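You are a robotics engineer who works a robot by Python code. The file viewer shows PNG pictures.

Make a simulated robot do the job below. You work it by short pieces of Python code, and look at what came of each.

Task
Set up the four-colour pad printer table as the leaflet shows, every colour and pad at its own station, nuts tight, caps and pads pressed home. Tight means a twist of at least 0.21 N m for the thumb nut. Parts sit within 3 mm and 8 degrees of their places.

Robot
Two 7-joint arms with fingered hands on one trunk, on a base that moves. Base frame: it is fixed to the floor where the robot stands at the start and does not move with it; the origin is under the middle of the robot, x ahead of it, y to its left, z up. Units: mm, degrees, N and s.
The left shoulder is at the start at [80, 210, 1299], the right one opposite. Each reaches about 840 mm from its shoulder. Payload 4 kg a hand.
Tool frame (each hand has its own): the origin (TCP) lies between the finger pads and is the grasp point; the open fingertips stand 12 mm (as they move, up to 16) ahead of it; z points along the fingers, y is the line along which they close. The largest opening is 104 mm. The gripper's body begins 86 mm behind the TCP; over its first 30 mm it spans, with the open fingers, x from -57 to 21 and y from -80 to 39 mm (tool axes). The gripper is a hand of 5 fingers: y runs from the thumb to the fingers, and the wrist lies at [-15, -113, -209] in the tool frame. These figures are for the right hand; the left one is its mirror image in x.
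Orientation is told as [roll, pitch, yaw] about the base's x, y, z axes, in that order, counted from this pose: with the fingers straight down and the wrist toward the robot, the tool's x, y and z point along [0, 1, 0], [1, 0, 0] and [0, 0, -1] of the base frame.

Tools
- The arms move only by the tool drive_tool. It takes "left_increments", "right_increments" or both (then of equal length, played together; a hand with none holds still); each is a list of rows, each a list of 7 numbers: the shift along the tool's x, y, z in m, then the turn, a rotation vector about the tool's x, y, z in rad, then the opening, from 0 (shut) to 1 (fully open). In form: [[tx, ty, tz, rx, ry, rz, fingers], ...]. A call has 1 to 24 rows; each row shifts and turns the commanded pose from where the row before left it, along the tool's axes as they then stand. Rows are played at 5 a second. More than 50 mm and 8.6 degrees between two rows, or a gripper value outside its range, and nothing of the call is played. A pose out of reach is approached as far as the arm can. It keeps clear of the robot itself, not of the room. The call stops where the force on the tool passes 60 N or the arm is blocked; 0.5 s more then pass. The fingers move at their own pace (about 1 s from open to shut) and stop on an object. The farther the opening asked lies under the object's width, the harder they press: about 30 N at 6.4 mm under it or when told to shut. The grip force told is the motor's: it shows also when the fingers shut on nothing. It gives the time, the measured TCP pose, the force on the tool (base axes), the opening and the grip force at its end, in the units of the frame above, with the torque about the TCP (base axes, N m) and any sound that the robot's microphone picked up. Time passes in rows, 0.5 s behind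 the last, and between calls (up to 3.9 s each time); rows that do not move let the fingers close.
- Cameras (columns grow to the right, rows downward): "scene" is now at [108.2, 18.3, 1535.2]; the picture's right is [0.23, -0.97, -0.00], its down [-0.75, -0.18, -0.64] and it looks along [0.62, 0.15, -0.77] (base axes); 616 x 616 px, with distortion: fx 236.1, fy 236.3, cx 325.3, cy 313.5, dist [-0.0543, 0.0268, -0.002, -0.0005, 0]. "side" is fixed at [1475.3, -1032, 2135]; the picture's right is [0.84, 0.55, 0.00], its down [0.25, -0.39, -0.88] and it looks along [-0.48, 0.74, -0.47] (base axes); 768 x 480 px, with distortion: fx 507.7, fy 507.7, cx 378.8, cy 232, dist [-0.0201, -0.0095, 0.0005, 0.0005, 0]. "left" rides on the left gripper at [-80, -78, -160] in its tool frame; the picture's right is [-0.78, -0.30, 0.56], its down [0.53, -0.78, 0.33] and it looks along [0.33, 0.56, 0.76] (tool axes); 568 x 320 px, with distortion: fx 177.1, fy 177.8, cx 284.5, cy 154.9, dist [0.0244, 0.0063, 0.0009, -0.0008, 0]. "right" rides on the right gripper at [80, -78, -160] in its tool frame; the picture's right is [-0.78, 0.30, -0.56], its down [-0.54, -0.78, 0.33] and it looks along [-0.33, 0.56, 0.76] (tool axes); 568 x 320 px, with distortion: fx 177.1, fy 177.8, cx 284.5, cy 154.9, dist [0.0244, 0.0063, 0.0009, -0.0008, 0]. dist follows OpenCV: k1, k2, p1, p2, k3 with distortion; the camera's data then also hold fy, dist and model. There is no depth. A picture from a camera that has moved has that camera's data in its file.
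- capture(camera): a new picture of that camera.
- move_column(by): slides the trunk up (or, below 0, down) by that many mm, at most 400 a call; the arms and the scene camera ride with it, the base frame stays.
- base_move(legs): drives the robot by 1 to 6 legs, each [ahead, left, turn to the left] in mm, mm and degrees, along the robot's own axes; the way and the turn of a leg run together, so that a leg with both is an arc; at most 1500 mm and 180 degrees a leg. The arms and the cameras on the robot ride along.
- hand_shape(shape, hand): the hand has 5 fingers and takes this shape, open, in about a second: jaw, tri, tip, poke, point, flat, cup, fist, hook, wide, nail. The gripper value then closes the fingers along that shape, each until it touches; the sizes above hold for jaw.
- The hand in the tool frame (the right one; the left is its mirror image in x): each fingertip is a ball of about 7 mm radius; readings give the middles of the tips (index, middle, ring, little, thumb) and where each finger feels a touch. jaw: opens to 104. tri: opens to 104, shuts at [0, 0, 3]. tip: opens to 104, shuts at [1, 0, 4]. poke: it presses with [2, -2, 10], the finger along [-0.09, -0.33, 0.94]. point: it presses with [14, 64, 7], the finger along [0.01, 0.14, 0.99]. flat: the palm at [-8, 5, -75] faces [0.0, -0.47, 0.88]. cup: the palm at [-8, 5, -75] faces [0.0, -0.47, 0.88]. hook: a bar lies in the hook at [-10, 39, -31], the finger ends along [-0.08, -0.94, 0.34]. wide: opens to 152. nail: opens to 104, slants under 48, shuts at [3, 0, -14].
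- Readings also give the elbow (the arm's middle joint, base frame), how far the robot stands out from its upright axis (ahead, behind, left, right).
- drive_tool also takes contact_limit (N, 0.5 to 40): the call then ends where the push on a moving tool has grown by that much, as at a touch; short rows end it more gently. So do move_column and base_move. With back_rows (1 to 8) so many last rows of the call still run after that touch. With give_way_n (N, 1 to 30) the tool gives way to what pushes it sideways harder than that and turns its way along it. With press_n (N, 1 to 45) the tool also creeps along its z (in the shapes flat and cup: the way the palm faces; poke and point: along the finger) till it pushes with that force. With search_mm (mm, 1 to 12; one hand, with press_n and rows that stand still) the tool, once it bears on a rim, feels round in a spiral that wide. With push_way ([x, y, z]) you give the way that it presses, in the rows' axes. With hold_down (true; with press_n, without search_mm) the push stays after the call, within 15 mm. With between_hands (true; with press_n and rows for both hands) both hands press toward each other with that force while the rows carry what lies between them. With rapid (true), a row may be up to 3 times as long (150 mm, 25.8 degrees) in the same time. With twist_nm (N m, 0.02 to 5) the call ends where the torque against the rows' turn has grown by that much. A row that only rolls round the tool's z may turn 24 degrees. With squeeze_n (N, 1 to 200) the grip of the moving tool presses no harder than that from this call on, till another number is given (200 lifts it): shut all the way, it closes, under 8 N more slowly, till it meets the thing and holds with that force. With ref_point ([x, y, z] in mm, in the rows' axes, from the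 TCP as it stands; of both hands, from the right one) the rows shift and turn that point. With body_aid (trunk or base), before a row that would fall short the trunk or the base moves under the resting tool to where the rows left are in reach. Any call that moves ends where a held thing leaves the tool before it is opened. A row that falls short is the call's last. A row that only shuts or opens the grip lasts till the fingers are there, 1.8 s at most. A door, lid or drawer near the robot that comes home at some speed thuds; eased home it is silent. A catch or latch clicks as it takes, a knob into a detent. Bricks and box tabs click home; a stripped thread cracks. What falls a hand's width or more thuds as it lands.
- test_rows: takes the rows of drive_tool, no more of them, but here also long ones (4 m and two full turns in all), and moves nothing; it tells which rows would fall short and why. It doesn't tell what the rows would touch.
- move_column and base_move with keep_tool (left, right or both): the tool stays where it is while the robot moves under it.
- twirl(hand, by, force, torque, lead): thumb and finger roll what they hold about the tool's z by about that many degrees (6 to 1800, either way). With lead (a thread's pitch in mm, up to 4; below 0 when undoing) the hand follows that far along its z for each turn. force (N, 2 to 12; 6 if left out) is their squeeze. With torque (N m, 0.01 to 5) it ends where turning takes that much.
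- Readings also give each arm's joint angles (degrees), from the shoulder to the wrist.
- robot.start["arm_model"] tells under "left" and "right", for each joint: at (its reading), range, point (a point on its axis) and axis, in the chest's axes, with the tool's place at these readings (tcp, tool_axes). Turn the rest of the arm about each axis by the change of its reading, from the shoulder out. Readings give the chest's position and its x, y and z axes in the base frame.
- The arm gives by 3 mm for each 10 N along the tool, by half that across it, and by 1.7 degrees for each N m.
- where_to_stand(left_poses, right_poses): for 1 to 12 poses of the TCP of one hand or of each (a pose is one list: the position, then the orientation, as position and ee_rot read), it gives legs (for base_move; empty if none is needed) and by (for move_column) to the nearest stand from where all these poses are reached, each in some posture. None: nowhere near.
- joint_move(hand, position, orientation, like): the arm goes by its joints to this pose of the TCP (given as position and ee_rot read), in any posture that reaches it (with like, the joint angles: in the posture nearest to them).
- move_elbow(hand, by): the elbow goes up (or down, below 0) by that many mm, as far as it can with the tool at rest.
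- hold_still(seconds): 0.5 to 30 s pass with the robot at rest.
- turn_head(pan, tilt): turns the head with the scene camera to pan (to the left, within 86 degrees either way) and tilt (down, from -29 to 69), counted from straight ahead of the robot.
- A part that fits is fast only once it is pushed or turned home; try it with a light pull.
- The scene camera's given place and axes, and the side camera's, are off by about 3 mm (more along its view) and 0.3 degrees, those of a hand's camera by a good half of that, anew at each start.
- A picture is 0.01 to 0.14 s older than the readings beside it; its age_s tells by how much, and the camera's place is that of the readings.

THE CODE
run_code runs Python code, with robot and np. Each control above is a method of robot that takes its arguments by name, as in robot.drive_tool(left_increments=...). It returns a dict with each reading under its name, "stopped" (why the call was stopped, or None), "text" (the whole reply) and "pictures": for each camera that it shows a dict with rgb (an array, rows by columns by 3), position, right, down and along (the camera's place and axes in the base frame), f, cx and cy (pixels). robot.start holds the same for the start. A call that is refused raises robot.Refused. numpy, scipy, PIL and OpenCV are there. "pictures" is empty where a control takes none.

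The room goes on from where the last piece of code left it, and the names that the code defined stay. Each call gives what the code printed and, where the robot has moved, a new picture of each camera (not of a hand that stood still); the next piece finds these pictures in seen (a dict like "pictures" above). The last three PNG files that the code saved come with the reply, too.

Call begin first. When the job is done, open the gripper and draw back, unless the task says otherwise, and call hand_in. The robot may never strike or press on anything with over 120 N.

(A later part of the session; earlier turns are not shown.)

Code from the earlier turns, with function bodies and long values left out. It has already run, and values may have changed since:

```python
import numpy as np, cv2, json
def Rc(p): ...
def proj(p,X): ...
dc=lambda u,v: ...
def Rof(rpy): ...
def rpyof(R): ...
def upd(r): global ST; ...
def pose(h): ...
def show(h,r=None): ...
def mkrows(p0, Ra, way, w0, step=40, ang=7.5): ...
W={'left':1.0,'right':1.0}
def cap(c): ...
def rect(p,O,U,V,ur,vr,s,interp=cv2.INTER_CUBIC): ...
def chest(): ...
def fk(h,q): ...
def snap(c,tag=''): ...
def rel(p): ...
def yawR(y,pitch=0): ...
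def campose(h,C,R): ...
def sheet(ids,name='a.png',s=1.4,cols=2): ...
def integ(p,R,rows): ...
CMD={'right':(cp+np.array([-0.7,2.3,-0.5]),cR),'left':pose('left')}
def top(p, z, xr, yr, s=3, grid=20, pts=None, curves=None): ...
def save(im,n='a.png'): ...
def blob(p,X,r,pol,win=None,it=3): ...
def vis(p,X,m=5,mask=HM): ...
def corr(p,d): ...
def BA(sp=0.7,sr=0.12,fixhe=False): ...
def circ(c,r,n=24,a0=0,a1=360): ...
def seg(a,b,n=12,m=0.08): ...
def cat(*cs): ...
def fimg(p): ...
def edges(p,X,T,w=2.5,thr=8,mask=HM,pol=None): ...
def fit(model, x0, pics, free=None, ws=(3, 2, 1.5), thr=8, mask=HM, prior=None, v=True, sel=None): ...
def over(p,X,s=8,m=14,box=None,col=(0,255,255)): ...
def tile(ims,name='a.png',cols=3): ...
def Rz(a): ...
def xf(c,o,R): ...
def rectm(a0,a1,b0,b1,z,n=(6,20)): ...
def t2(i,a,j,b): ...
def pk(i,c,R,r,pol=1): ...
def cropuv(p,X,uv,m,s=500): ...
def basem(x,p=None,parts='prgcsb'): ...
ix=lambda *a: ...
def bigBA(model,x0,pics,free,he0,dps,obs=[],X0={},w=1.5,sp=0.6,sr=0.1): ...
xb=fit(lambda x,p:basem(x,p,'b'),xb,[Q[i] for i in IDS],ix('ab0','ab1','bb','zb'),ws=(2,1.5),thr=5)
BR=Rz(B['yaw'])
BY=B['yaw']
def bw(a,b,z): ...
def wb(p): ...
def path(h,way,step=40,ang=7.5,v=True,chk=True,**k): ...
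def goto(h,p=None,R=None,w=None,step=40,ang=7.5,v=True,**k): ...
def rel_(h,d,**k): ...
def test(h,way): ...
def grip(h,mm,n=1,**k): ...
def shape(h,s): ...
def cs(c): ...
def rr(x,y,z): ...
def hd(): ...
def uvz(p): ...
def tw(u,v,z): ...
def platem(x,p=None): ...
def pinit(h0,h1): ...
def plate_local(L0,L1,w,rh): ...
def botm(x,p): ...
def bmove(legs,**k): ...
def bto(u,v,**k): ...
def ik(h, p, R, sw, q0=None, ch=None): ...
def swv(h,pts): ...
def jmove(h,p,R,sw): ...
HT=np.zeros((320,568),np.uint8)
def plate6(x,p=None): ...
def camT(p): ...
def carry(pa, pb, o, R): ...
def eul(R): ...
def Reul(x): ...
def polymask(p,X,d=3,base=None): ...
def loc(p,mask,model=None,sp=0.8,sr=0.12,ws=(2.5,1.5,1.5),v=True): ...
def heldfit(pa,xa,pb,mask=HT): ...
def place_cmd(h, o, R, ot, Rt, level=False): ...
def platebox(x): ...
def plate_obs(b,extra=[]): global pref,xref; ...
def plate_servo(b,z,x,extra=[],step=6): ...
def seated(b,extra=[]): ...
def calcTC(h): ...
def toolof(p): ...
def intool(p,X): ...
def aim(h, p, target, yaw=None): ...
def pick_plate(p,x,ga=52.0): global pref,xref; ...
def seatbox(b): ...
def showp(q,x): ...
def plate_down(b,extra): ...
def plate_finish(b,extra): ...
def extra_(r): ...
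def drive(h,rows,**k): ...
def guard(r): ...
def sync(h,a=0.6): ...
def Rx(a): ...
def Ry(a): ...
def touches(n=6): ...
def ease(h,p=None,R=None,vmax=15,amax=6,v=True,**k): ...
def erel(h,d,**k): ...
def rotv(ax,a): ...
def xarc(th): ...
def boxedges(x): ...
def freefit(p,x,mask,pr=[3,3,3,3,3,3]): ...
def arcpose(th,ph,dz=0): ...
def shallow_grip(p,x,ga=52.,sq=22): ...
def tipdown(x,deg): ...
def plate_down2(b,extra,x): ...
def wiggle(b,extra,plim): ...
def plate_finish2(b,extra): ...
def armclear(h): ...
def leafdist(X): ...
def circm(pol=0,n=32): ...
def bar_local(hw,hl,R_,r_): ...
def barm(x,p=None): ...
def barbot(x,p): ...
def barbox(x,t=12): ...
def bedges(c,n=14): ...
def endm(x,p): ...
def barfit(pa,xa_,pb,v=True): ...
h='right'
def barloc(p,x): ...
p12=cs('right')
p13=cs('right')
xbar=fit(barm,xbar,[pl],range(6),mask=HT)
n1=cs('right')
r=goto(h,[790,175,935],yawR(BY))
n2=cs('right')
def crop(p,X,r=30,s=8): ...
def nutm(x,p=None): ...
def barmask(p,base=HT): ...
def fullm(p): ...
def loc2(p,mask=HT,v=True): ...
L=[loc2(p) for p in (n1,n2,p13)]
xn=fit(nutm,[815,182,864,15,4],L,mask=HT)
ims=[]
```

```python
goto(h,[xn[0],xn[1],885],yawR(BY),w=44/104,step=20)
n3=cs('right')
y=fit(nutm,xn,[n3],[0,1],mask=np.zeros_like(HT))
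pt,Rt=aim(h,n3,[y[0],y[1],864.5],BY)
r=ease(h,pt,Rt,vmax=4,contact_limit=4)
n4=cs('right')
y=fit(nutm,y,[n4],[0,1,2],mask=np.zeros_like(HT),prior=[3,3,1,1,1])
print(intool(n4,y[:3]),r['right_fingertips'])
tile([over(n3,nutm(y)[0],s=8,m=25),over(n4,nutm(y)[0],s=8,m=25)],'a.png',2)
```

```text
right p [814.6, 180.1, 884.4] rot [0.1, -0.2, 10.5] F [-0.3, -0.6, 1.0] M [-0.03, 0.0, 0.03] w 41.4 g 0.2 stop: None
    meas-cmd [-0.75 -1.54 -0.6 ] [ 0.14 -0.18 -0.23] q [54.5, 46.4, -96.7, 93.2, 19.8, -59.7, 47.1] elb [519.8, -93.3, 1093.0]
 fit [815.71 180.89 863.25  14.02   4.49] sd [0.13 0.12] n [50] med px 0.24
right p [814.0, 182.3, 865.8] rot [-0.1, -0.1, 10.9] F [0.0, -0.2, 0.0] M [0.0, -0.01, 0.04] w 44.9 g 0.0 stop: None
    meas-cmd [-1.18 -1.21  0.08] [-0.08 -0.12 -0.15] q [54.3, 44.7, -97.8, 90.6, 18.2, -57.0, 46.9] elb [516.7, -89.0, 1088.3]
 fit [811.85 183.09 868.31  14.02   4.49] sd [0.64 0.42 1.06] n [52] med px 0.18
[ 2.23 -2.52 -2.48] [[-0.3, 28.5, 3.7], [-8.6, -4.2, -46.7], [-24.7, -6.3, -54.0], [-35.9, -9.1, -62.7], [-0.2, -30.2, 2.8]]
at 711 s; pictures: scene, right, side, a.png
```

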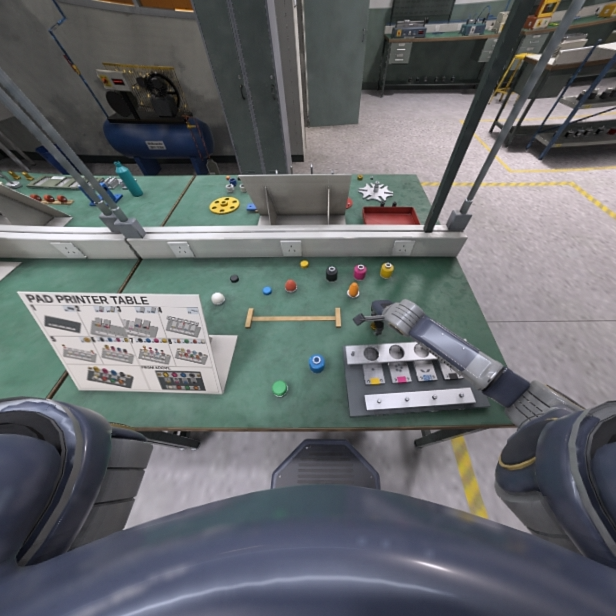

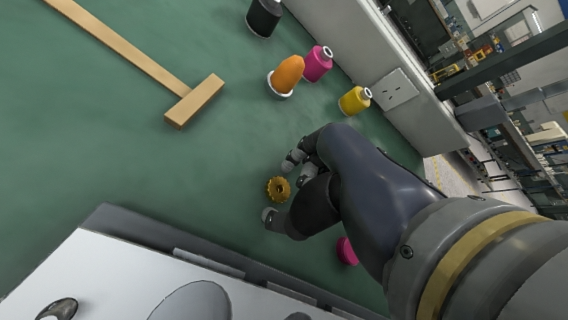

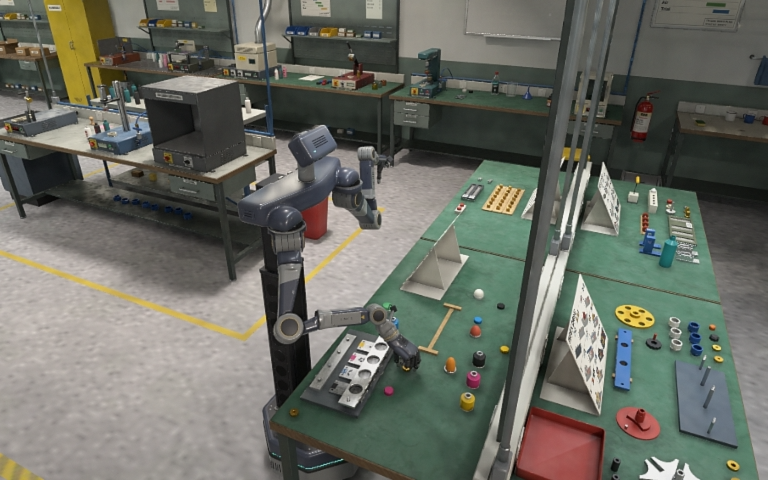

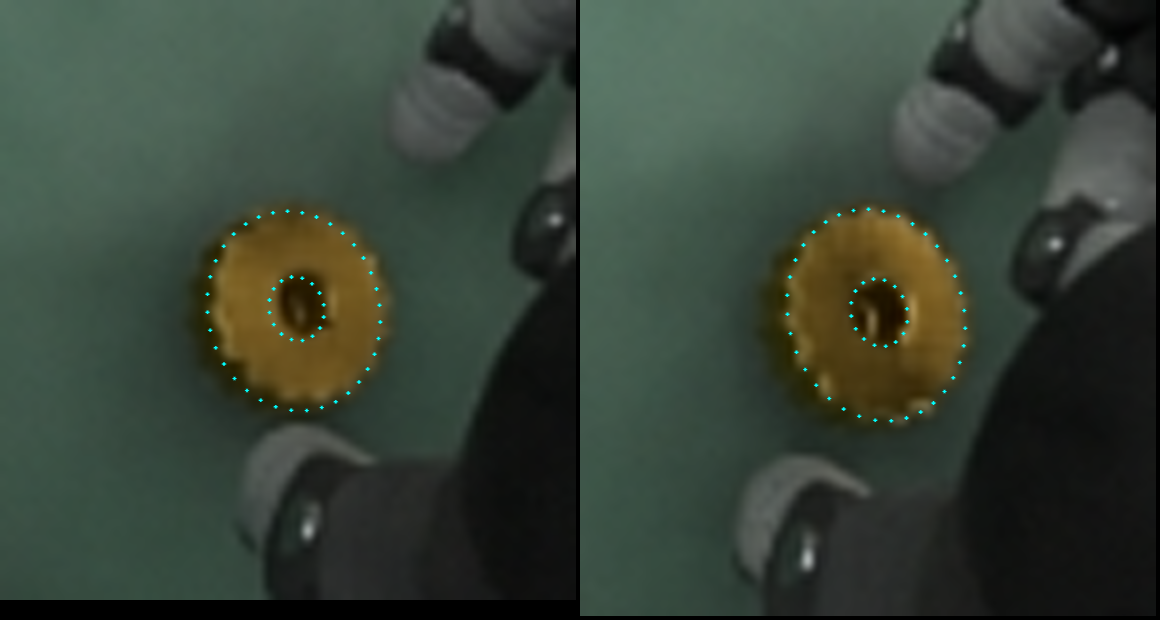

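```python
Z0=np.zeros_like(HT)
y=fit(nutm,xn,[n4],[0,1,3,4],mask=Z0);print(intool(n4,y[:3]))
pt,Rt=aim(h,n4,[y[0],y[1],865.5],BY)
goto(h,pt,Rt)
r=rel_(h,[0,0,-6],step=0.6,contact_limit=3)
r=robot.hold_still(seconds=0.6);upd(r);show(h,r)
n5=cs('right')
y=fit(nutm,y,[n5],[0,1,3,4],mask=Z0);print(intool(n5,y[:3]),CMD[h][0])
```

```text
fit [814.61 181.1  863.25  14.57   4.47] sd [0.1  0.09 0.09 0.1 ] n [52] med px 0.15
[-0.26 -0.19  2.57]
right p [814.9, 183.5, 866.0] rot [-0.1, -0.1, 10.9] F [-0.5, 0.4, -0.3] M [0.0, -0.04, 0.01] w 44.9 g 0.1 stop: None
    meas-cmd [-0.15  0.27  0.6 ] [-0.08 -0.12  0.05] q [54.3, 44.7, -97.7, 90.5, 18.3, -56.9, 46.8] elb [516.7, -89.0, 1088.3]
right p [814.0, 181.9, 862.6] rot [0.1, -0.2, 11.0] F [-0.5, -0.6, 2.8] M [0.03, -0.09, -0.01] w 42.7 g 0.1 stop: stopped in row 10 (right hand): the force on the tool changed by as much as was asked; the commanded pose now lies on the row's line, as far along as the tool got
    meas-cmd [-1.05 -1.33 -0.01] [ 0.14 -0.18  0.15] q [54.5, 44.1, -98.0, 90.0, 17.6, -56.3, 46.8] elb [517.4, -87.7, 1085.2]
right p [813.9, 182.2, 862.4] rot [0.1, -0.1, 11.0] F [0.5, 0.4, 0.1] M [0.02, -0.03, -0.02] w 43.3 g 0.1 stop: None
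 fit [815.15 182.08 863.25  14.46   4.29] sd [0.11 0.11 0.1  0.12] n [50] med px 0.20
[-0.84  0.33 -1.37] [815.05 183.23 862.61]
at 718 s; pictures: scene, right, side
```

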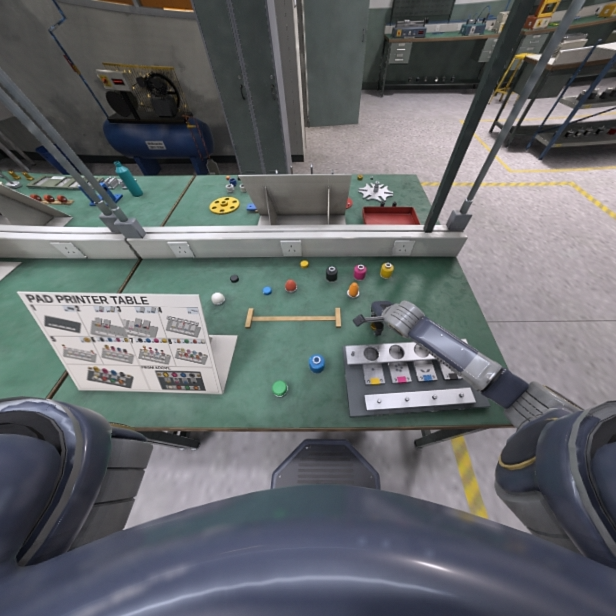

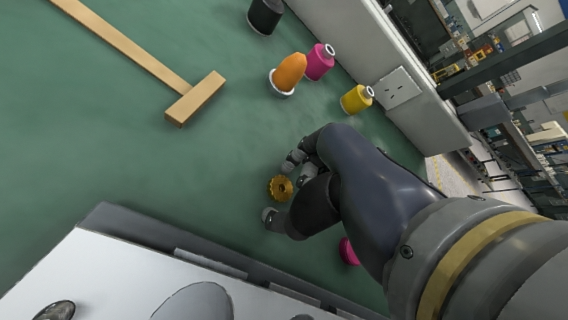

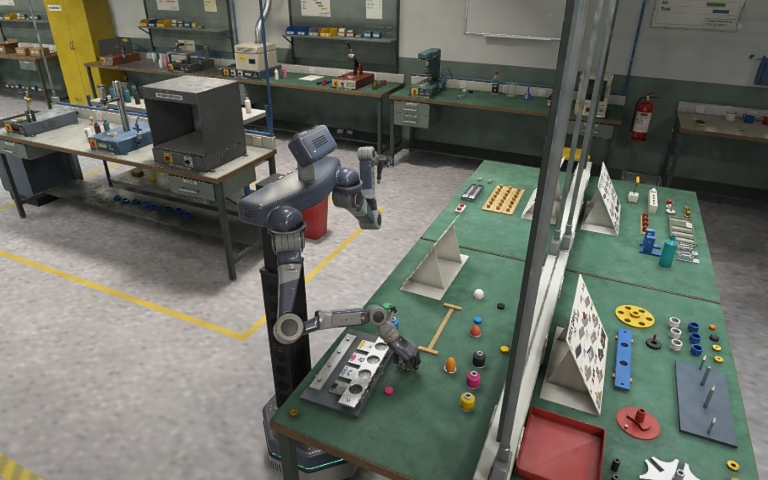

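```python
cp,cR=CMD[h]
goto(h,cp+cR@[-0.5,0,-0.6])
r=grip(h,0,n=3,squeeze_n=10);show(h,r);print(r['right_fingertips'],{k:v for k,v in r.items() if 'touch' in k})
n6=cs('right')
y=fit(nutm,y,[n6],[0,1,3,4],mask=Z0);print(intool(n6,y[:3]))
r=rel_(h,[0,0,24],step=6)
n7=cs('right')
o,R=carry(n6,n7,y[:3],np.eye(3))
y7=fit(nutm,np.r_[o,y[3:5],0,0],[n7],[0,1,5,6],mask=Z0);print(intool(n7,y7[:3]))
tile([over(n6,nutm(y)[0],s=8,m=20),over(n7,nutm(y7)[0],s=8,m=20)],'a.png',2)
```

```text
right p [814.0, 182.5, 861.6] rot [0.0, 0.1, 10.9] F [-0.5, -0.3, -0.1] M [-0.02, -0.03, 0.0] w 44.7 g 0.1 stop: None
    meas-cmd [-1.14 -0.24 -1.61] [-0.02  0.1   0.05] q [54.4, 44.1, -97.9, 90.0, 17.7, -56.5, 46.8] elb [517.4, -87.7, 1085.2]
right p [813.9, 182.5, 861.9] rot [0.0, 0.1, 10.9] F [0.3, -0.3, 1.1] M [0.01, -0.01, -0.02] w 29.5 g 10.0 stop: None
[[-0.2, 20.9, 5.1], [-8.6, -4.7, -47.9], [-24.7, -6.3, -54.0], [-35.9, -9.1, -62.7], [-0.5, -21.1, 3.2]] {'right_touch': [[1.2, 15.4, 4.1], None, None, None, [1.4, -17.4, 5.9]]}
 fit [815.38 182.37 863.25  14.71   4.34] sd [0.12 0.1  0.1  0.11] n [41] med px 0.15
[-0.58  0.35 -1.36]
right p [812.7, 182.8, 886.4] rot [0.0, 0.1, 10.9] F [-0.2, -0.1, -0.5] M [-0.01, -0.01, 0.0] w 26.1 g 9.4 stop: None
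    meas-cmd [-2.44  0.06 -0.81] [-0.02  0.1   0.05] q [54.5, 45.8, -96.2, 93.5, 19.7, -60.1, 46.1] elb [521.9, -93.8, 1091.3]
 fit [814.84 181.08 885.65  14.71   4.34   2.75  -0.  ] sd [0.14 0.1  1.42 1.46] n [46] med px 0.22
[-0.86  0.77 -1.36]
at 723 s; pictures: scene, right, side, a.png
```

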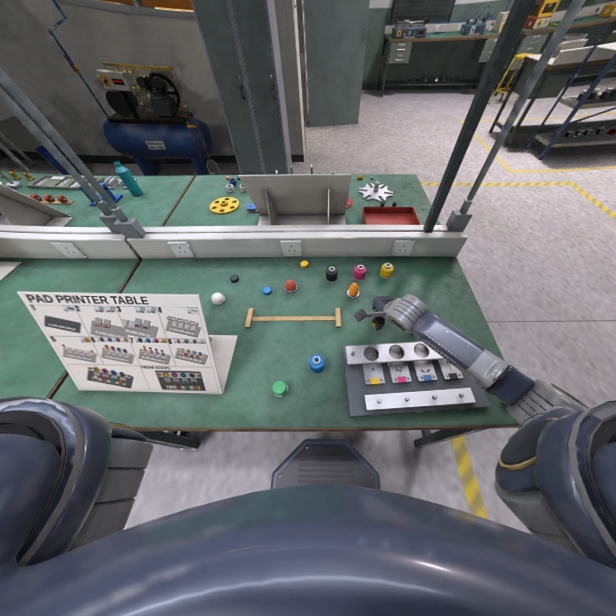

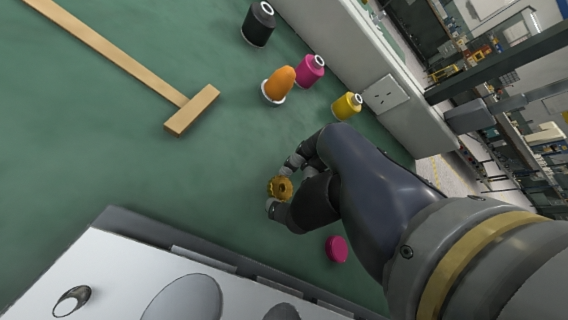

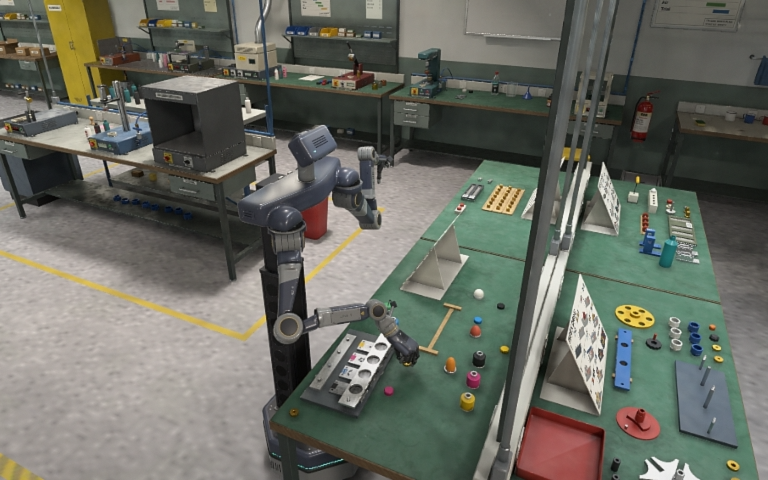

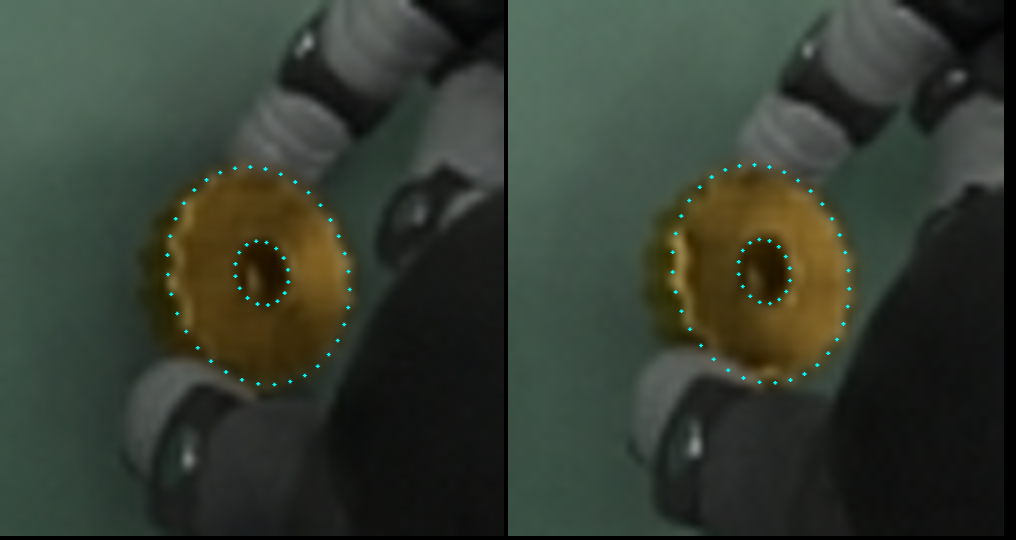

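```python
def nutfit(pa,ya,pb,v=True):
    o,R=carry(pa,pb,ya[:3],np.eye(3))
    y=fit(nutm,np.r_[o,ya[3:7]],[pb],[0,1,5,6],mask=Z0,prior=[2,2,1,1,1,4,4],v=False)
    if v: print(' nut in tool',intool(pb,y[:3]),'tilt',y[5:7])
    return y
def handmask(p,y,R=20): return polymask(p,np.r_[circ(y[:3],R,16)[0],circ(y[:3]-[0,0,14],R,16)[0]],3,HT)
cp,cR=CMD[h]
ease(h,[cp[0],cp[1],935],vmax=15)
S=bw(78,170,0)
ease(h,[S[0]+1,S[1]+1,935],vmax=22)
ease(h,[S[0]+1,S[1]+1,924],vmax=6)
n8=cs('right');y8=nutfit(n7,y7,n8)
pl=loc2(n8,handmask(n8,y8));o,R=carry(n8,pl,y8[:3],np.eye(3));print(wb(o))
save(over(pl,np.r_[fullm(pl)[0],nutm(np.r_[o,y8[3:]])[0]],s=3,box=(100,60,450,320)),'a.png')
```

```text
right p [814.5, 181.5, 934.6] rot [0.0, 0.1, 10.9] F [0.0, -0.9, -0.8] M [0.02, 0.02, -0.03] w 26.1 g 9.7 stop: None
    meas-cmd [-0.64 -1.24 -0.4 ] [-0.02  0.1   0.05] q [53.1, 50.1, -91.8, 98.9, 24.7, -66.9, 45.6] elb [532.9, -97.3, 1109.2]
right p [687.1, 249.9, 934.8] rot [0.1, 0.1, 10.9] F [0.0, -0.3, -1.0] M [0.04, 0.02, -0.01] w 26.1 g 9.7 stop: None
    meas-cmd [-0.76 -1.98 -0.2 ] [0.08 0.12 0.05] q [52.7, 38.6, -106.2, 117.1, 5.0, -83.7, 61.4] elb [505.8, -70.3, 1067.3]
right p [687.6, 251.3, 922.9] rot [0.0, 0.1, 10.9] F [0.0, -0.3, 0.0] M [-0.03, 0.02, 0.06] w 25.5 g 9.9 stop: None
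    meas-cmd [-0.26 -0.58 -1.1 ] [-0.02  0.1   0.05] q [53.4, 37.9, -108.1, 115.4, 3.7, -81.7, 62.0] elb [506.6, -72.5, 1064.7]
 nut in tool [-1.38  0.1  -1.36] tilt [ 3.75 -1.13]
 loc [0.19 0.04 0.28 0.03 0.04 0.02] n 69 med 0.16
[ 78.83 168.46 923.25]
at 730 s; pictures: scene, right, side, a.png
```

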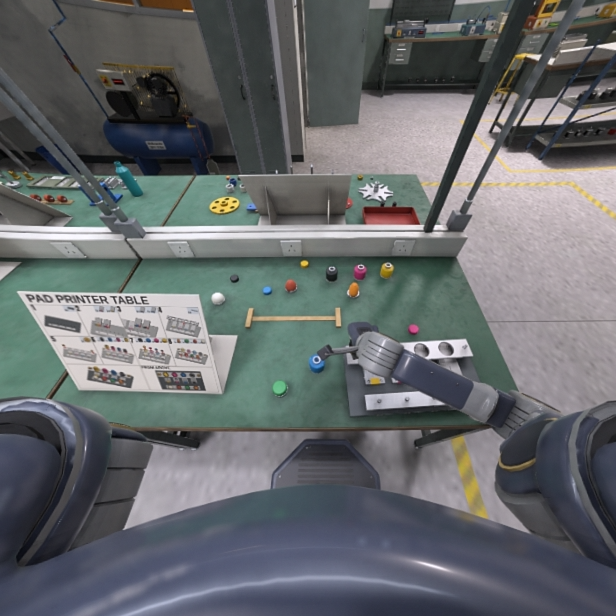

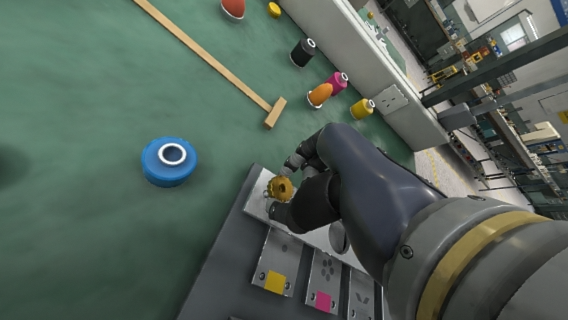

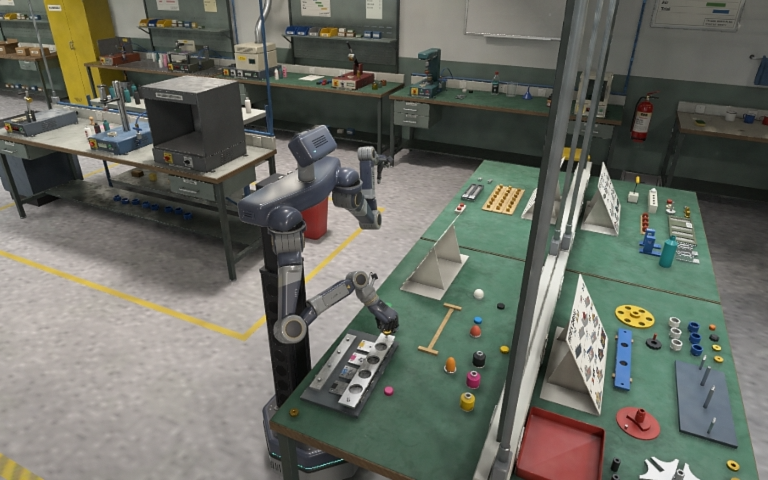

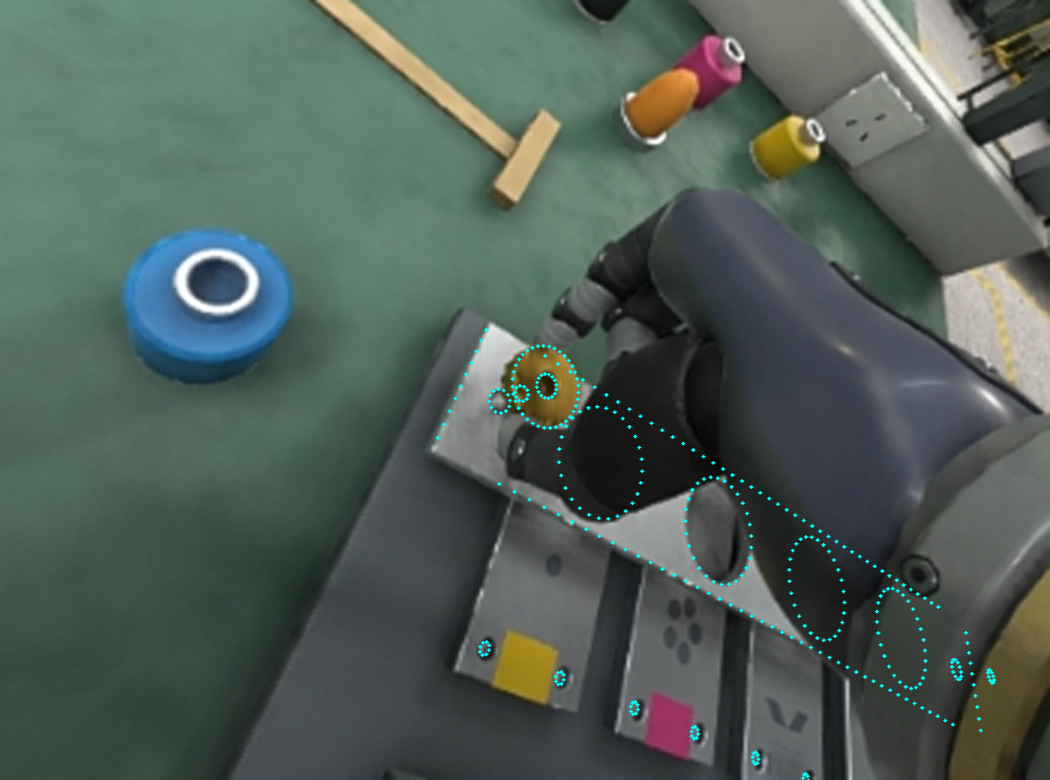

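```python
cp,cR=CMD[h]
goto(h,cp+BR@[-0.8,1.2,0])
n9=cs('right');y9=nutfit(n8,y8,n9)
pl=loc2(n9,handmask(n9,y9));o,R=carry(n9,pl,y9[:3],np.eye(3));print(wb(o))
r=rel_(h,[0,0,-14],step=0.8,contact_limit=2.5)
n10=cs('right');y10=nutfit(n9,y9,n10)
pl=loc2(n10,handmask(n10,y10));o,R=carry(n10,pl,y10[:3],np.eye(3));print(wb(o))
tile([over(n9,nutm(y9)[0],s=8,m=20),over(n10,nutm(y10)[0],s=8,m=20)],'a.png',2)
```

```text
right p [685.3, 253.1, 923.0] rot [0.0, 0.1, 10.9] F [-0.4, 0.1, -0.1] M [-0.01, 0.02, -0.02] w 25.5 g 9.3 stop: None
    meas-cmd [-1.55  0.19 -1.  ] [-0.02  0.1   0.05] q [53.3, 37.8, -108.1, 115.5, 3.5, -81.9, 62.1] elb [505.0, -68.5, 1065.3]
 nut in tool [-0.97 -0.09 -1.36] tilt [ 3.65 -0.93]
 loc [ 0.08  0.38  0.82  0.06 -0.01  0.01] n 70 med 0.15
[ 77.65 170.13 924.45]
right p [686.2, 252.2, 911.3] rot [0.0, 0.1, 10.9] F [-0.3, -0.2, 0.2] M [0.03, 0.02, -0.03] w 25.4 g 9.3 stop: stopped in row 18 (right hand): the force on the tool changed by as much as was asked; the commanded pose now lies on the row's line, as far along as the tool got
    meas-cmd [-0.65 -0.71  0.02] [-0.02  0.1   0.05] q [54.2, 37.8, -110.4, 113.7, 2.6, -79.6, 63.4] elb [504.6, -70.7, 1067.3]
 nut in tool [-1.13 -0.58 -1.36] tilt [0.61 1.93]
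 loc [-0.14 -0.15 -0.06  0.03 -0.05 -0.02] n 62 med 0.15
[ 77.86 169.6  910.74]
at 738 s; pictures: scene, right, side, a.png
```

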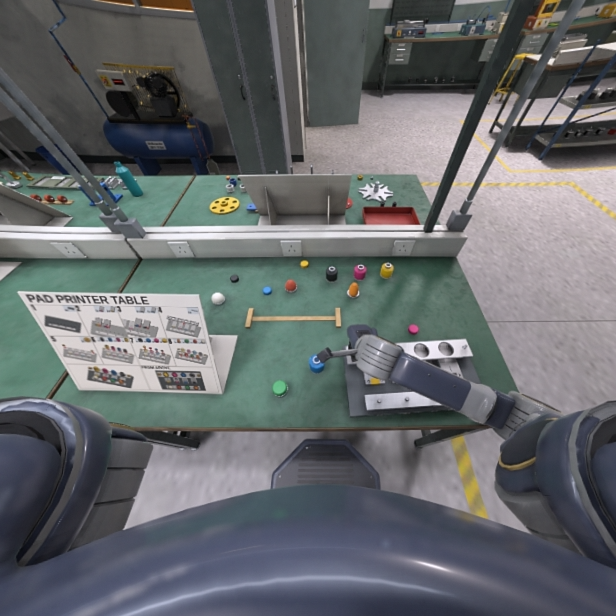

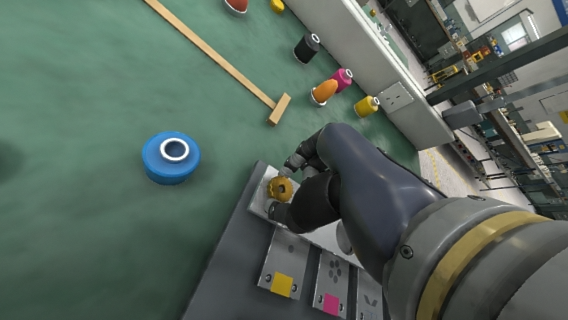

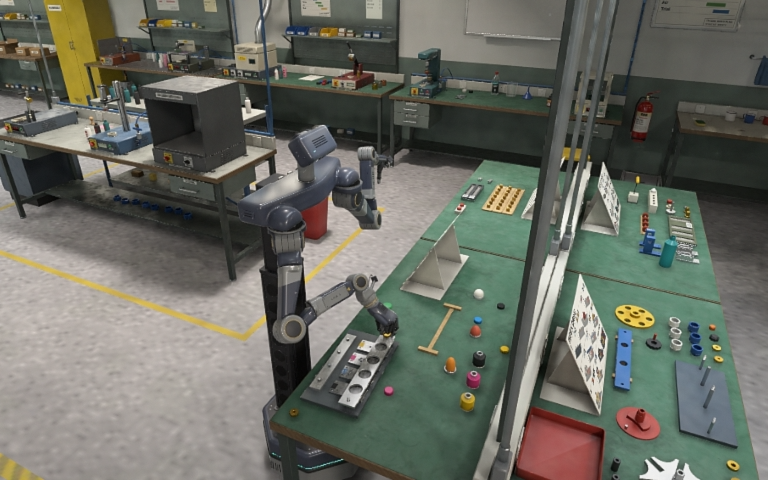

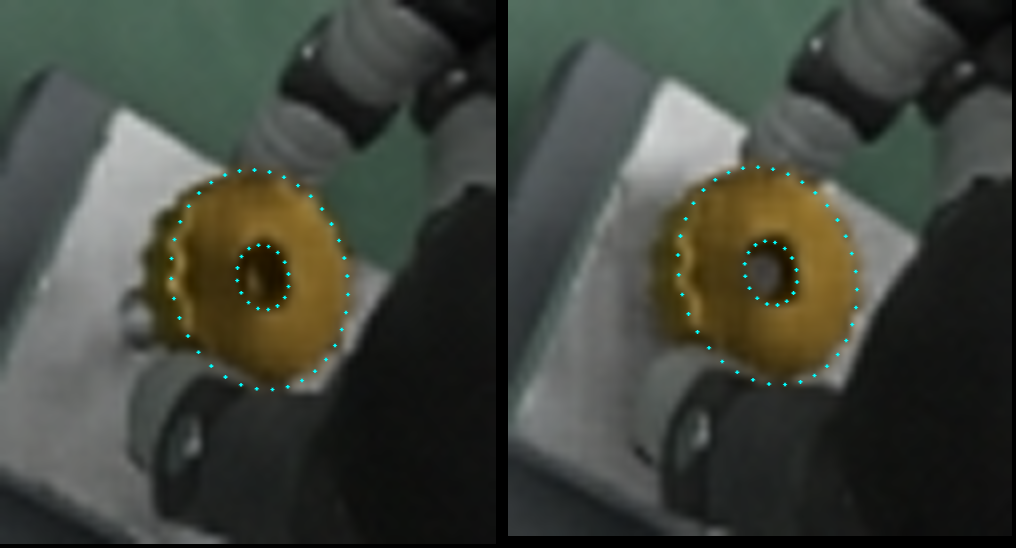

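```python
r=rel_(h,[0,0,-7],step=0.6,contact_limit=4)
r=robot.hold_still(seconds=0.8);upd(r);show(h,r)
n11=cs('right');y11=nutfit(n10,y10,n11)
pl=loc2(n11,handmask(n11,y11));o,R=carry(n11,pl,y11[:3],np.eye(3));print(wb(o))
tile([over(n11,nutm(y11)[0],s=8,m=20)],'a.png',2)
```

```text
right p [685.9, 252.4, 910.8] rot [0.0, 0.1, 10.9] F [-0.4, -0.3, 1.6] M [0.02, 0.0, -0.03] w 26.2 g 10.3 stop: stopped in row 4 (right hand): the force on the tool changed by as much as was asked; the commanded pose now lies on the row's line, as far along as the tool got
    meas-cmd [-0.95 -0.51  0.01] [-0.02  0.1   0.05] q [54.3, 37.7, -110.5, 113.7, 2.4, -79.5, 63.4] elb [505.1, -68.7, 1066.4]
right p [686.0, 252.2, 911.0] rot [0.0, 0.1, 10.9] F [-0.2, 0.2, 1.3] M [0.03, 0.0, -0.02] w 25.0 g 10.0 stop: None
 nut in tool [-1.33 -0.03 -1.36] tilt [ 2.83 -0.84]
 loc [-0.21 -0.23 -0.09  0.02 -0.04 -0.01] n 64 med 0.16
[ 78.25 169.52 910.57]
at 743 s; pictures: scene, side, a.png
```

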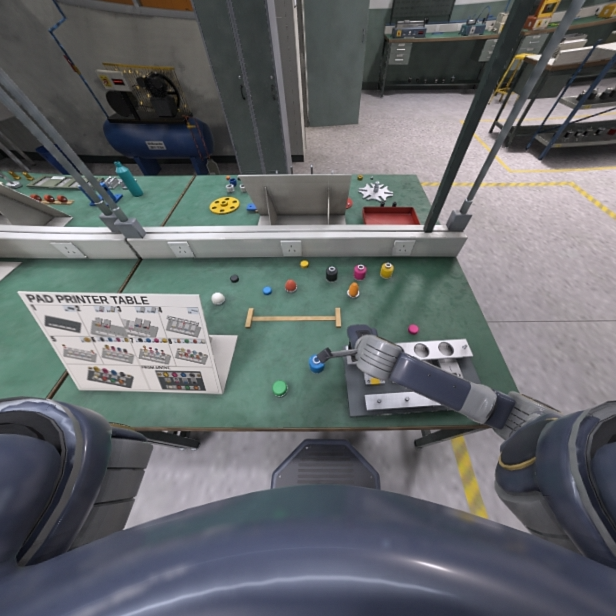

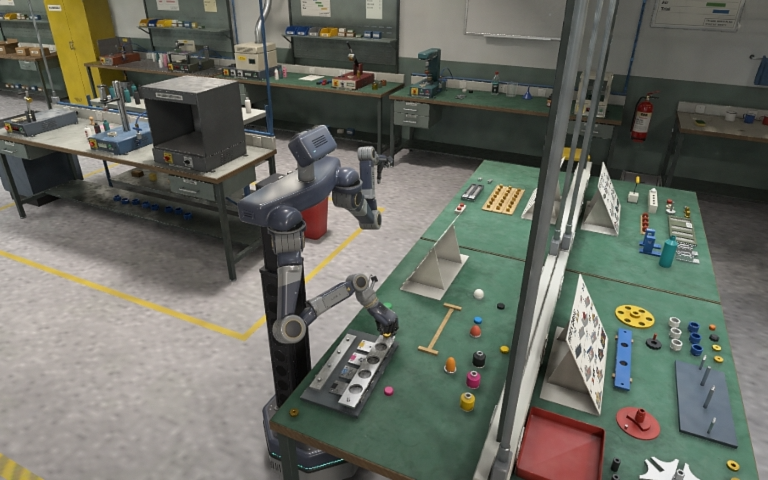

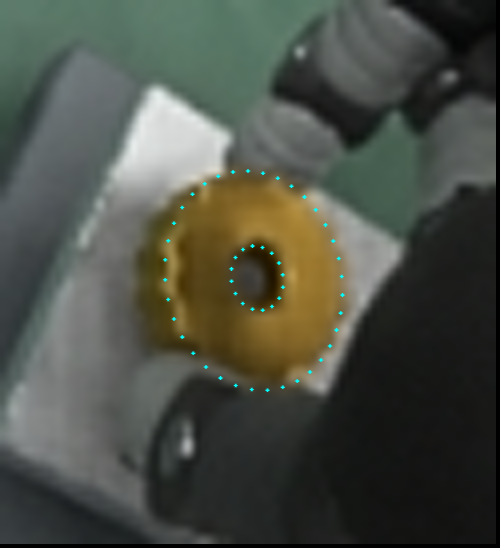

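```python
def tw_(by,**k):
    r=upd(robot.twirl(hand=h,by=by,**k));e=extra_(r);print('  >>',e,r['stopped']);show(h,r)
    return r
r=tw_(360,force=6,torque=0.1,lead=1.5)
print(r['text'][:1500])
n12=cs('right')
pl12=loc2(n12,handmask(n12,y11))
ya=fit(nutm,np.r_[bw(78,170,908),14.5,4.3],[pl12],[2,3,4],mask=Z0)
tile([over(pl12,nutm(ya)[0],s=8,m=20)],'a.png',2)
```

```text
>> ['fingers rolled: 360.0', 'strokes: 10'] None
right p [686.6, 252.4, 908.5] rot [0.0, 0.1, 10.9] F [-0.4, 0.0, 0.3] M [-0.02, 0.0, 0.0] w 29.6 g 0.1 stop: None
time: 765.4
left_position: [216.1, 957.2, 1221.4]
left_ee_rot: [0.0, -20.1, 102.4]
left_force: [0.5, -0.2, 0.5]
left_moment: [0.0, 0.0, 0.02]
left_width: 96.4
left_grip_force: 0.0
left_shape: jaw
left_fingertips: [[-7.1, 59.4, 3.8], [11.1, 58.8, 4.2], [26.1, 60.4, -0.3], [43.9, 56.6, -18.2], [0.5, -58.5, 2.1]]
left_joint angles: [91.8, 50.3, 11.3, 110.5, -1.4, -103.5, -9.7]
left_elbow: [305.5, 711.9, 1093.4]
right_position: [686.6, 252.4, 908.5]
right_ee_rot: [0.0, 0.1, 10.9]
right_force: [-0.4, 0.0, 0.3]
right_moment: [-0.02, 0.0, 0.0]
right_width: 29.6
right_grip_force: 0.1
right_shape: tip
right_fingertips: [[7.2, 22.9, 3.8], [-8.6, -2.7, -50.3], [-25.6, -5.2, -58.8], [-35.8, -6.9, -65.9], [-8.7, -21.5, 4.0]]
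right_joint angles: [54.4, 37.7, -110.8, 113.5, 2.3, -79.2, 63.5]
right_elbow: [500.7, -69.8, 1064.4]
trunk travel left (down, up): [-675.0, 165.0]
robot x, y, heading: [281.2, 274.0, 7.0]
stands out: [448.0, 270.0, 750.0, 446.0]
chest position: [283.3, 278.9, 1300.2]
chest axes: [[0.992, 0.1266, -0.0011], [-0.1266, 0.992, -0.001], [0.001, 0.0011, 1.0]]
head pan, tilt: [0.1, 55.0]
fingers rolled: 360.0
strokes: 10
 loc [-0.4  -0.36  0.12  0.05 -0.02  0.06] n 61 med 0.13
 fit [686.86 250.88 909.44  14.5    4.39] sd [0.22 0.14 0.13] n [30] med px 0.20
at 766 s; pictures: scene, right, side, a.png
```

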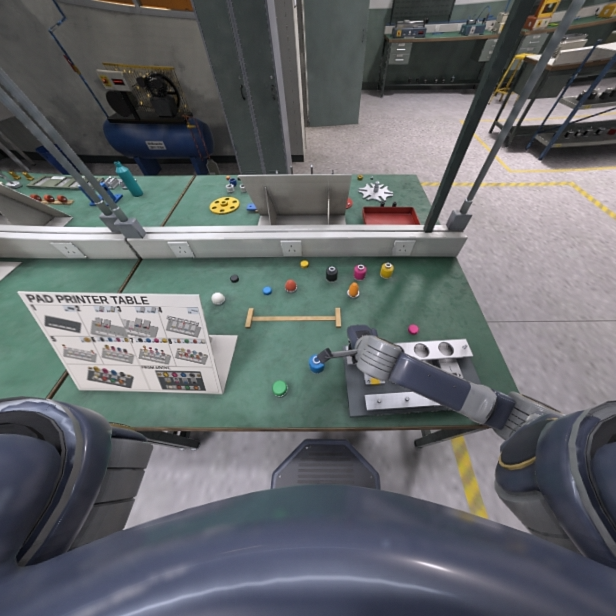

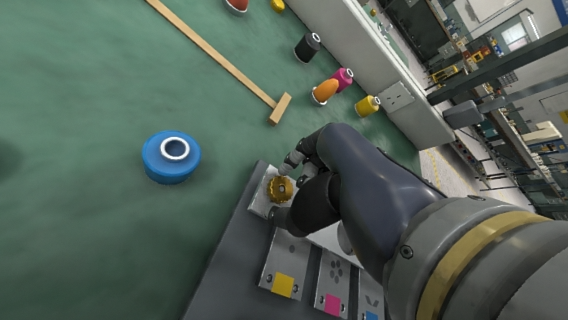

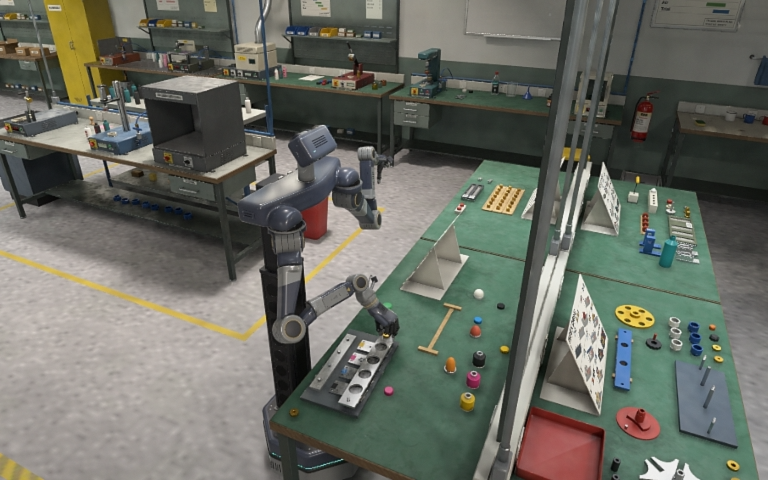

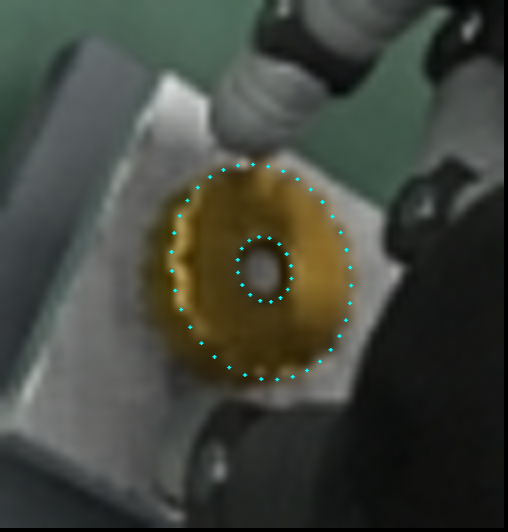

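```python
def nutz(b,z0):
    p=cs('right');pl=loc2(p,handmask(p,np.r_[bw(78,b,z0)]),v=False)
    y=fit(nutm,np.r_[bw(78,b,z0),14.5,4.3],[pl],[2,3,4],mask=Z0,v=False);print(' nut top',y[2:], 'in tool',intool(pl,y[:3]))
    return pl,y
r=tw_(720,force=6,torque=0.1,lead=1.25)
pl,ya=nutz(170,906.5)
tile([over(pl,nutm(ya)[0],s=8,m=20)],'a.png',2)
```

```text
>> ['fingers rolled: 719.0', 'strokes: 19'] None
right p [686.6, 252.4, 904.8] rot [0.0, 0.1, 10.9] F [-0.2, 0.3, 0.1] M [-0.01, 0.01, 0.02] w 30.8 g 0.0 stop: None
 nut top [908.46  15.6    4.  ] in tool [-0.82 -0.21 -3.27]
at 808 s; pictures: scene, side, a.png
```

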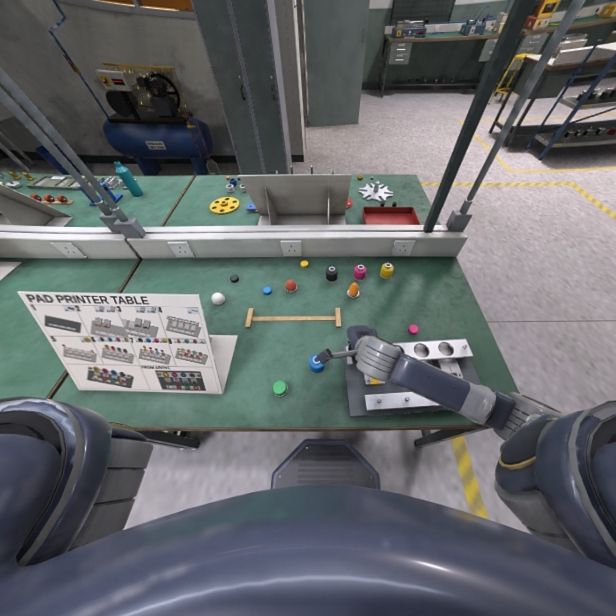

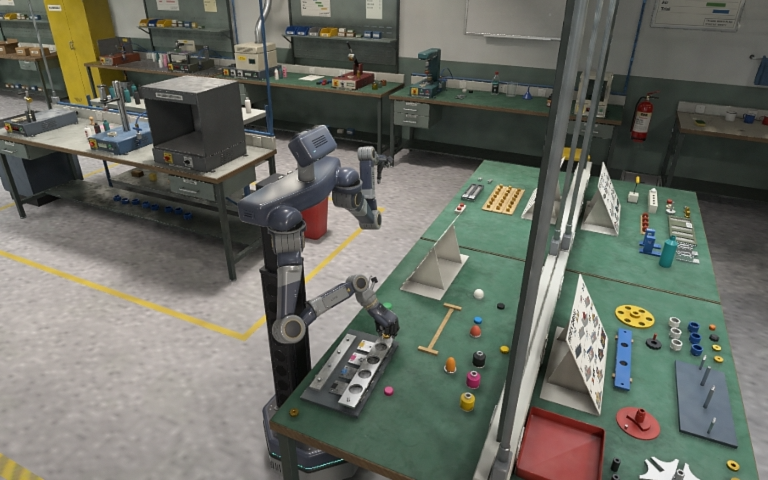

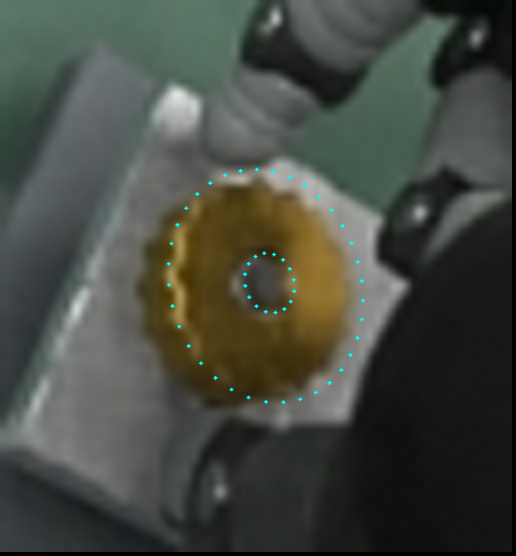

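```python
r=tw_(400,force=6,torque=0.1)
pl,ya=nutz(170,904.5)
tile([over(pl,nutm(np.r_[bw(78,170,904.5),14.5,4.3])[0],s=8,m=20)],'a.png',2)
```

```text
>> ['fingers rolled: 77.0', 'strokes: 2', 'stopped: the twist at the wrist rose to the torque asked for'] the twist at the wrist rose to the torque asked for
right p [685.9, 254.8, 906.5] rot [0.1, -0.2, 11.9] F [0.3, 0.7, 0.3] M [-0.01, 0.03, -0.03] w 47.8 g 0.0 stop: the twist at the wrist rose to the torque asked for
 nut top [904.94  13.87   6.33] in tool [-2.77 -0.27  0.57]
at 827 s; pictures: scene, right, side, a.png
```

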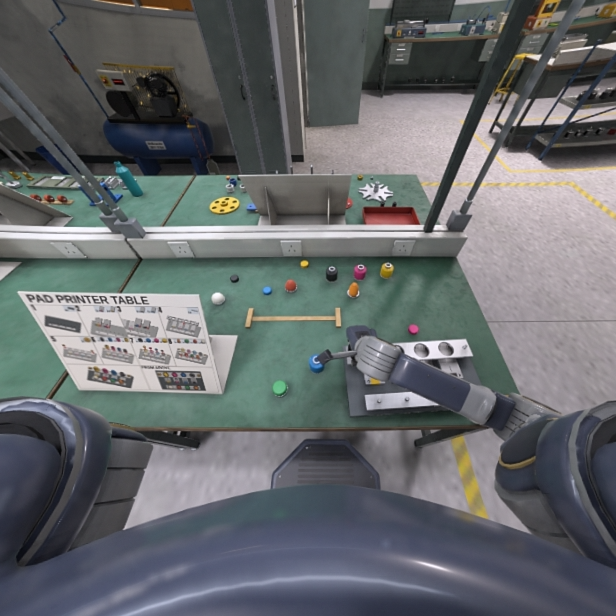

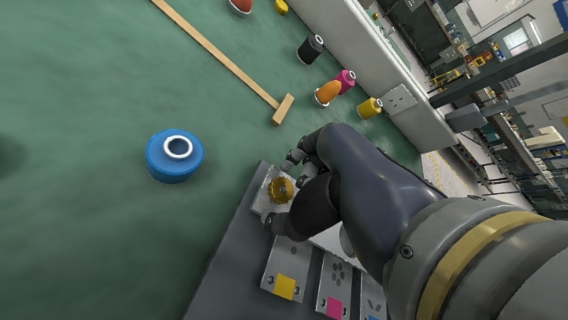

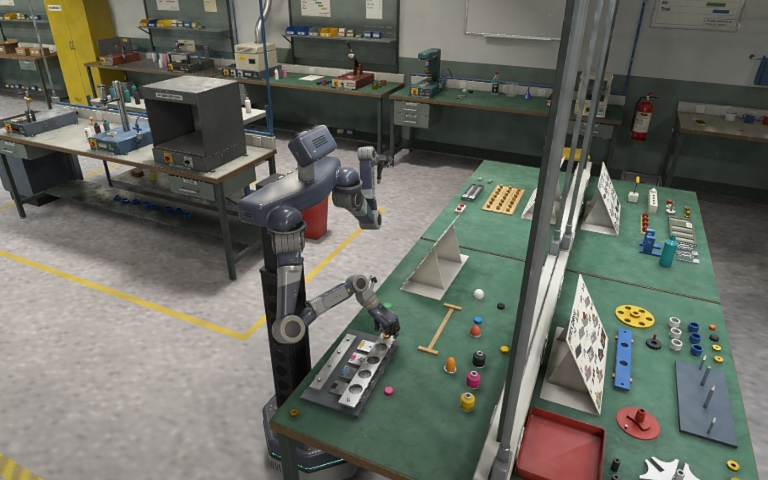

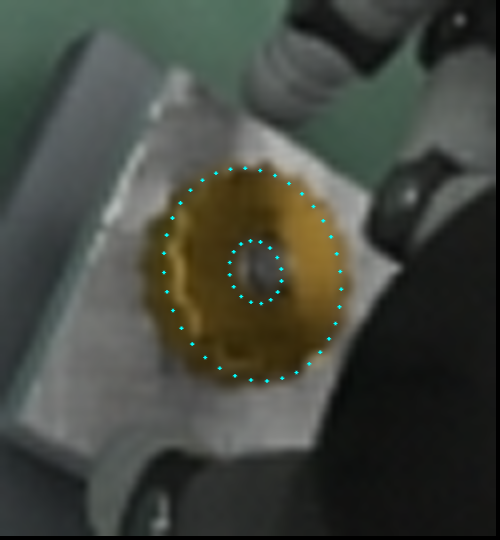

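```python
CMD[h]=pose(h);W[h]=46/104
def centre_on(b,z,yaw,zt):
    p=cs('right');pl=loc2(p,handmask(p,np.r_[bw(78,b,z)]),v=False)
    d=bw(78,b,zt)-toolof(pl)[0];print(' off',d)
    cp,cR=CMD[h];goto(h,cp+d,Rz(yaw-rpyof(pose(h)[1])[2])@cR)
goto(h,None,yawR(20))
centre_on(170,904.5,20,904.6)
centre_on(170,904.5,20,904.6)
def mz(s=1.5):
    r=upd(robot.hold_still(seconds=s));print('  F',r['right_force'],'M',r['right_moment'],'yaw',r['right_ee_rot'][2],'w',r['right_width'],'g',r['right_grip_force'],extra_(r));return r
r=mz()
r=grip(h,0,n=3,squeeze_n=28);print(r['right_fingertips'],r.get('right_touch'))
r=mz();print(r['text'][-900:])
```

```text
right p [687.2, 253.5, 905.5] rot [-0.3, 0.0, 19.8] F [0.2, 0.5, 0.0] M [0.0, 0.0, 0.02] w 47.8 g 0.0 stop: None
    meas-cmd [ 1.3 -1.3 -1. ] [-0.28 -0.1  -0.2 ] q [56.5, 41.5, -112.6, 113.3, 7.5, -71.8, 56.7] elb [509.0, -89.6, 1077.5]
 off [-0.73 -2.93 -0.43]
right p [686.3, 249.9, 904.8] rot [-0.1, 0.1, 20.2] F [0.0, -0.5, 0.4] M [0.0, -0.02, 0.0] w 47.8 g 0.0 stop: None
    meas-cmd [ 1.13 -1.97 -1.27] [-0.13  0.06  0.  ] q [57.6, 42.1, -113.3, 113.8, 7.9, -71.2, 56.4] elb [505.6, -92.1, 1082.6]
 off [ 0.46  0.31 -0.33]
right p [685.1, 251.0, 904.8] rot [0.2, 0.1, 19.8] F [0.0, -1.1, -0.9] M [0.01, 0.01, -0.03] w 47.8 g 0.0 stop: None
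    meas-cmd [-0.52 -1.18 -0.94] [ 0.15  0.16 -0.2 ] q [57.7, 41.8, -113.2, 113.6, 7.8, -71.1, 56.7] elb [504.7, -91.9, 1078.6]
  F [-0.8, 0.6, -1.1] M [0.03, -0.02, -0.01] yaw 19.8 w 47.8 g 0.1 []
[[-0.9, 27.6, 4.3], [-9.1, -3.8, -46.9], [-25.0, -7.2, -54.9], [-36.5, -9.0, -61.7], [0.2, -20.6, 3.2]] [None, None, None, None, [2.5, -20.0, 9.6]]
  F [-4.3, -0.9, 0.3] M [0.02, 0.01, -0.01] yaw 19.7 w 25.2 g 28.3 []
]
left_joint angles: [91.8, 50.3, 11.3, 110.5, -1.4, -103.5, -9.7]
left_elbow: [305.5, 711.9, 1093.4]
right_position: [685.6, 250.8, 905.1]
right_ee_rot: [0.3, 0.1, 19.7]
right_force: [-4.3, -0.9, 0.3]
right_mean force: [-3.02, -0.66, 0.25]
right_moment: [0.02, 0.01, -0.01]
right_width: 25.2
right_grip_force: 28.3
right_shape: tip
right_fingertips: [[-0.4, 19.7, 3.0], [-7.3, -2.4, -59.0], [-25.0, -4.6, -65.0], [-37.1, -6.7, -70.3], [0.2, -18.2, 2.1]]
right_touch: [[0.2, 16.4, 3.6], -, -, -, [0.2, -13.8, 2.1]]
right_joint angles: [57.8, 41.8, -113.3, 113.7, 7.8, -71.1, 56.7]
right_elbow: [505.2, -93.7, 1080.3]
trunk travel left (down, up): [-675.0, 165.0]
robot x, y, heading: [281.2, 274.0, 7.0]
stands out: [444.0, 270.0, 750.0, 465.0]
chest position: [282.6, 278.1, 1299.1]
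chest axes: [[0.992, 0.1265, -0.0005], [-0.1265, 0.992, -0.0009], [0.0004, 0.0009, 1.0]]
head pan, tilt: [0.1, 55.0]
at 837 s; pictures: scene, right, side
```

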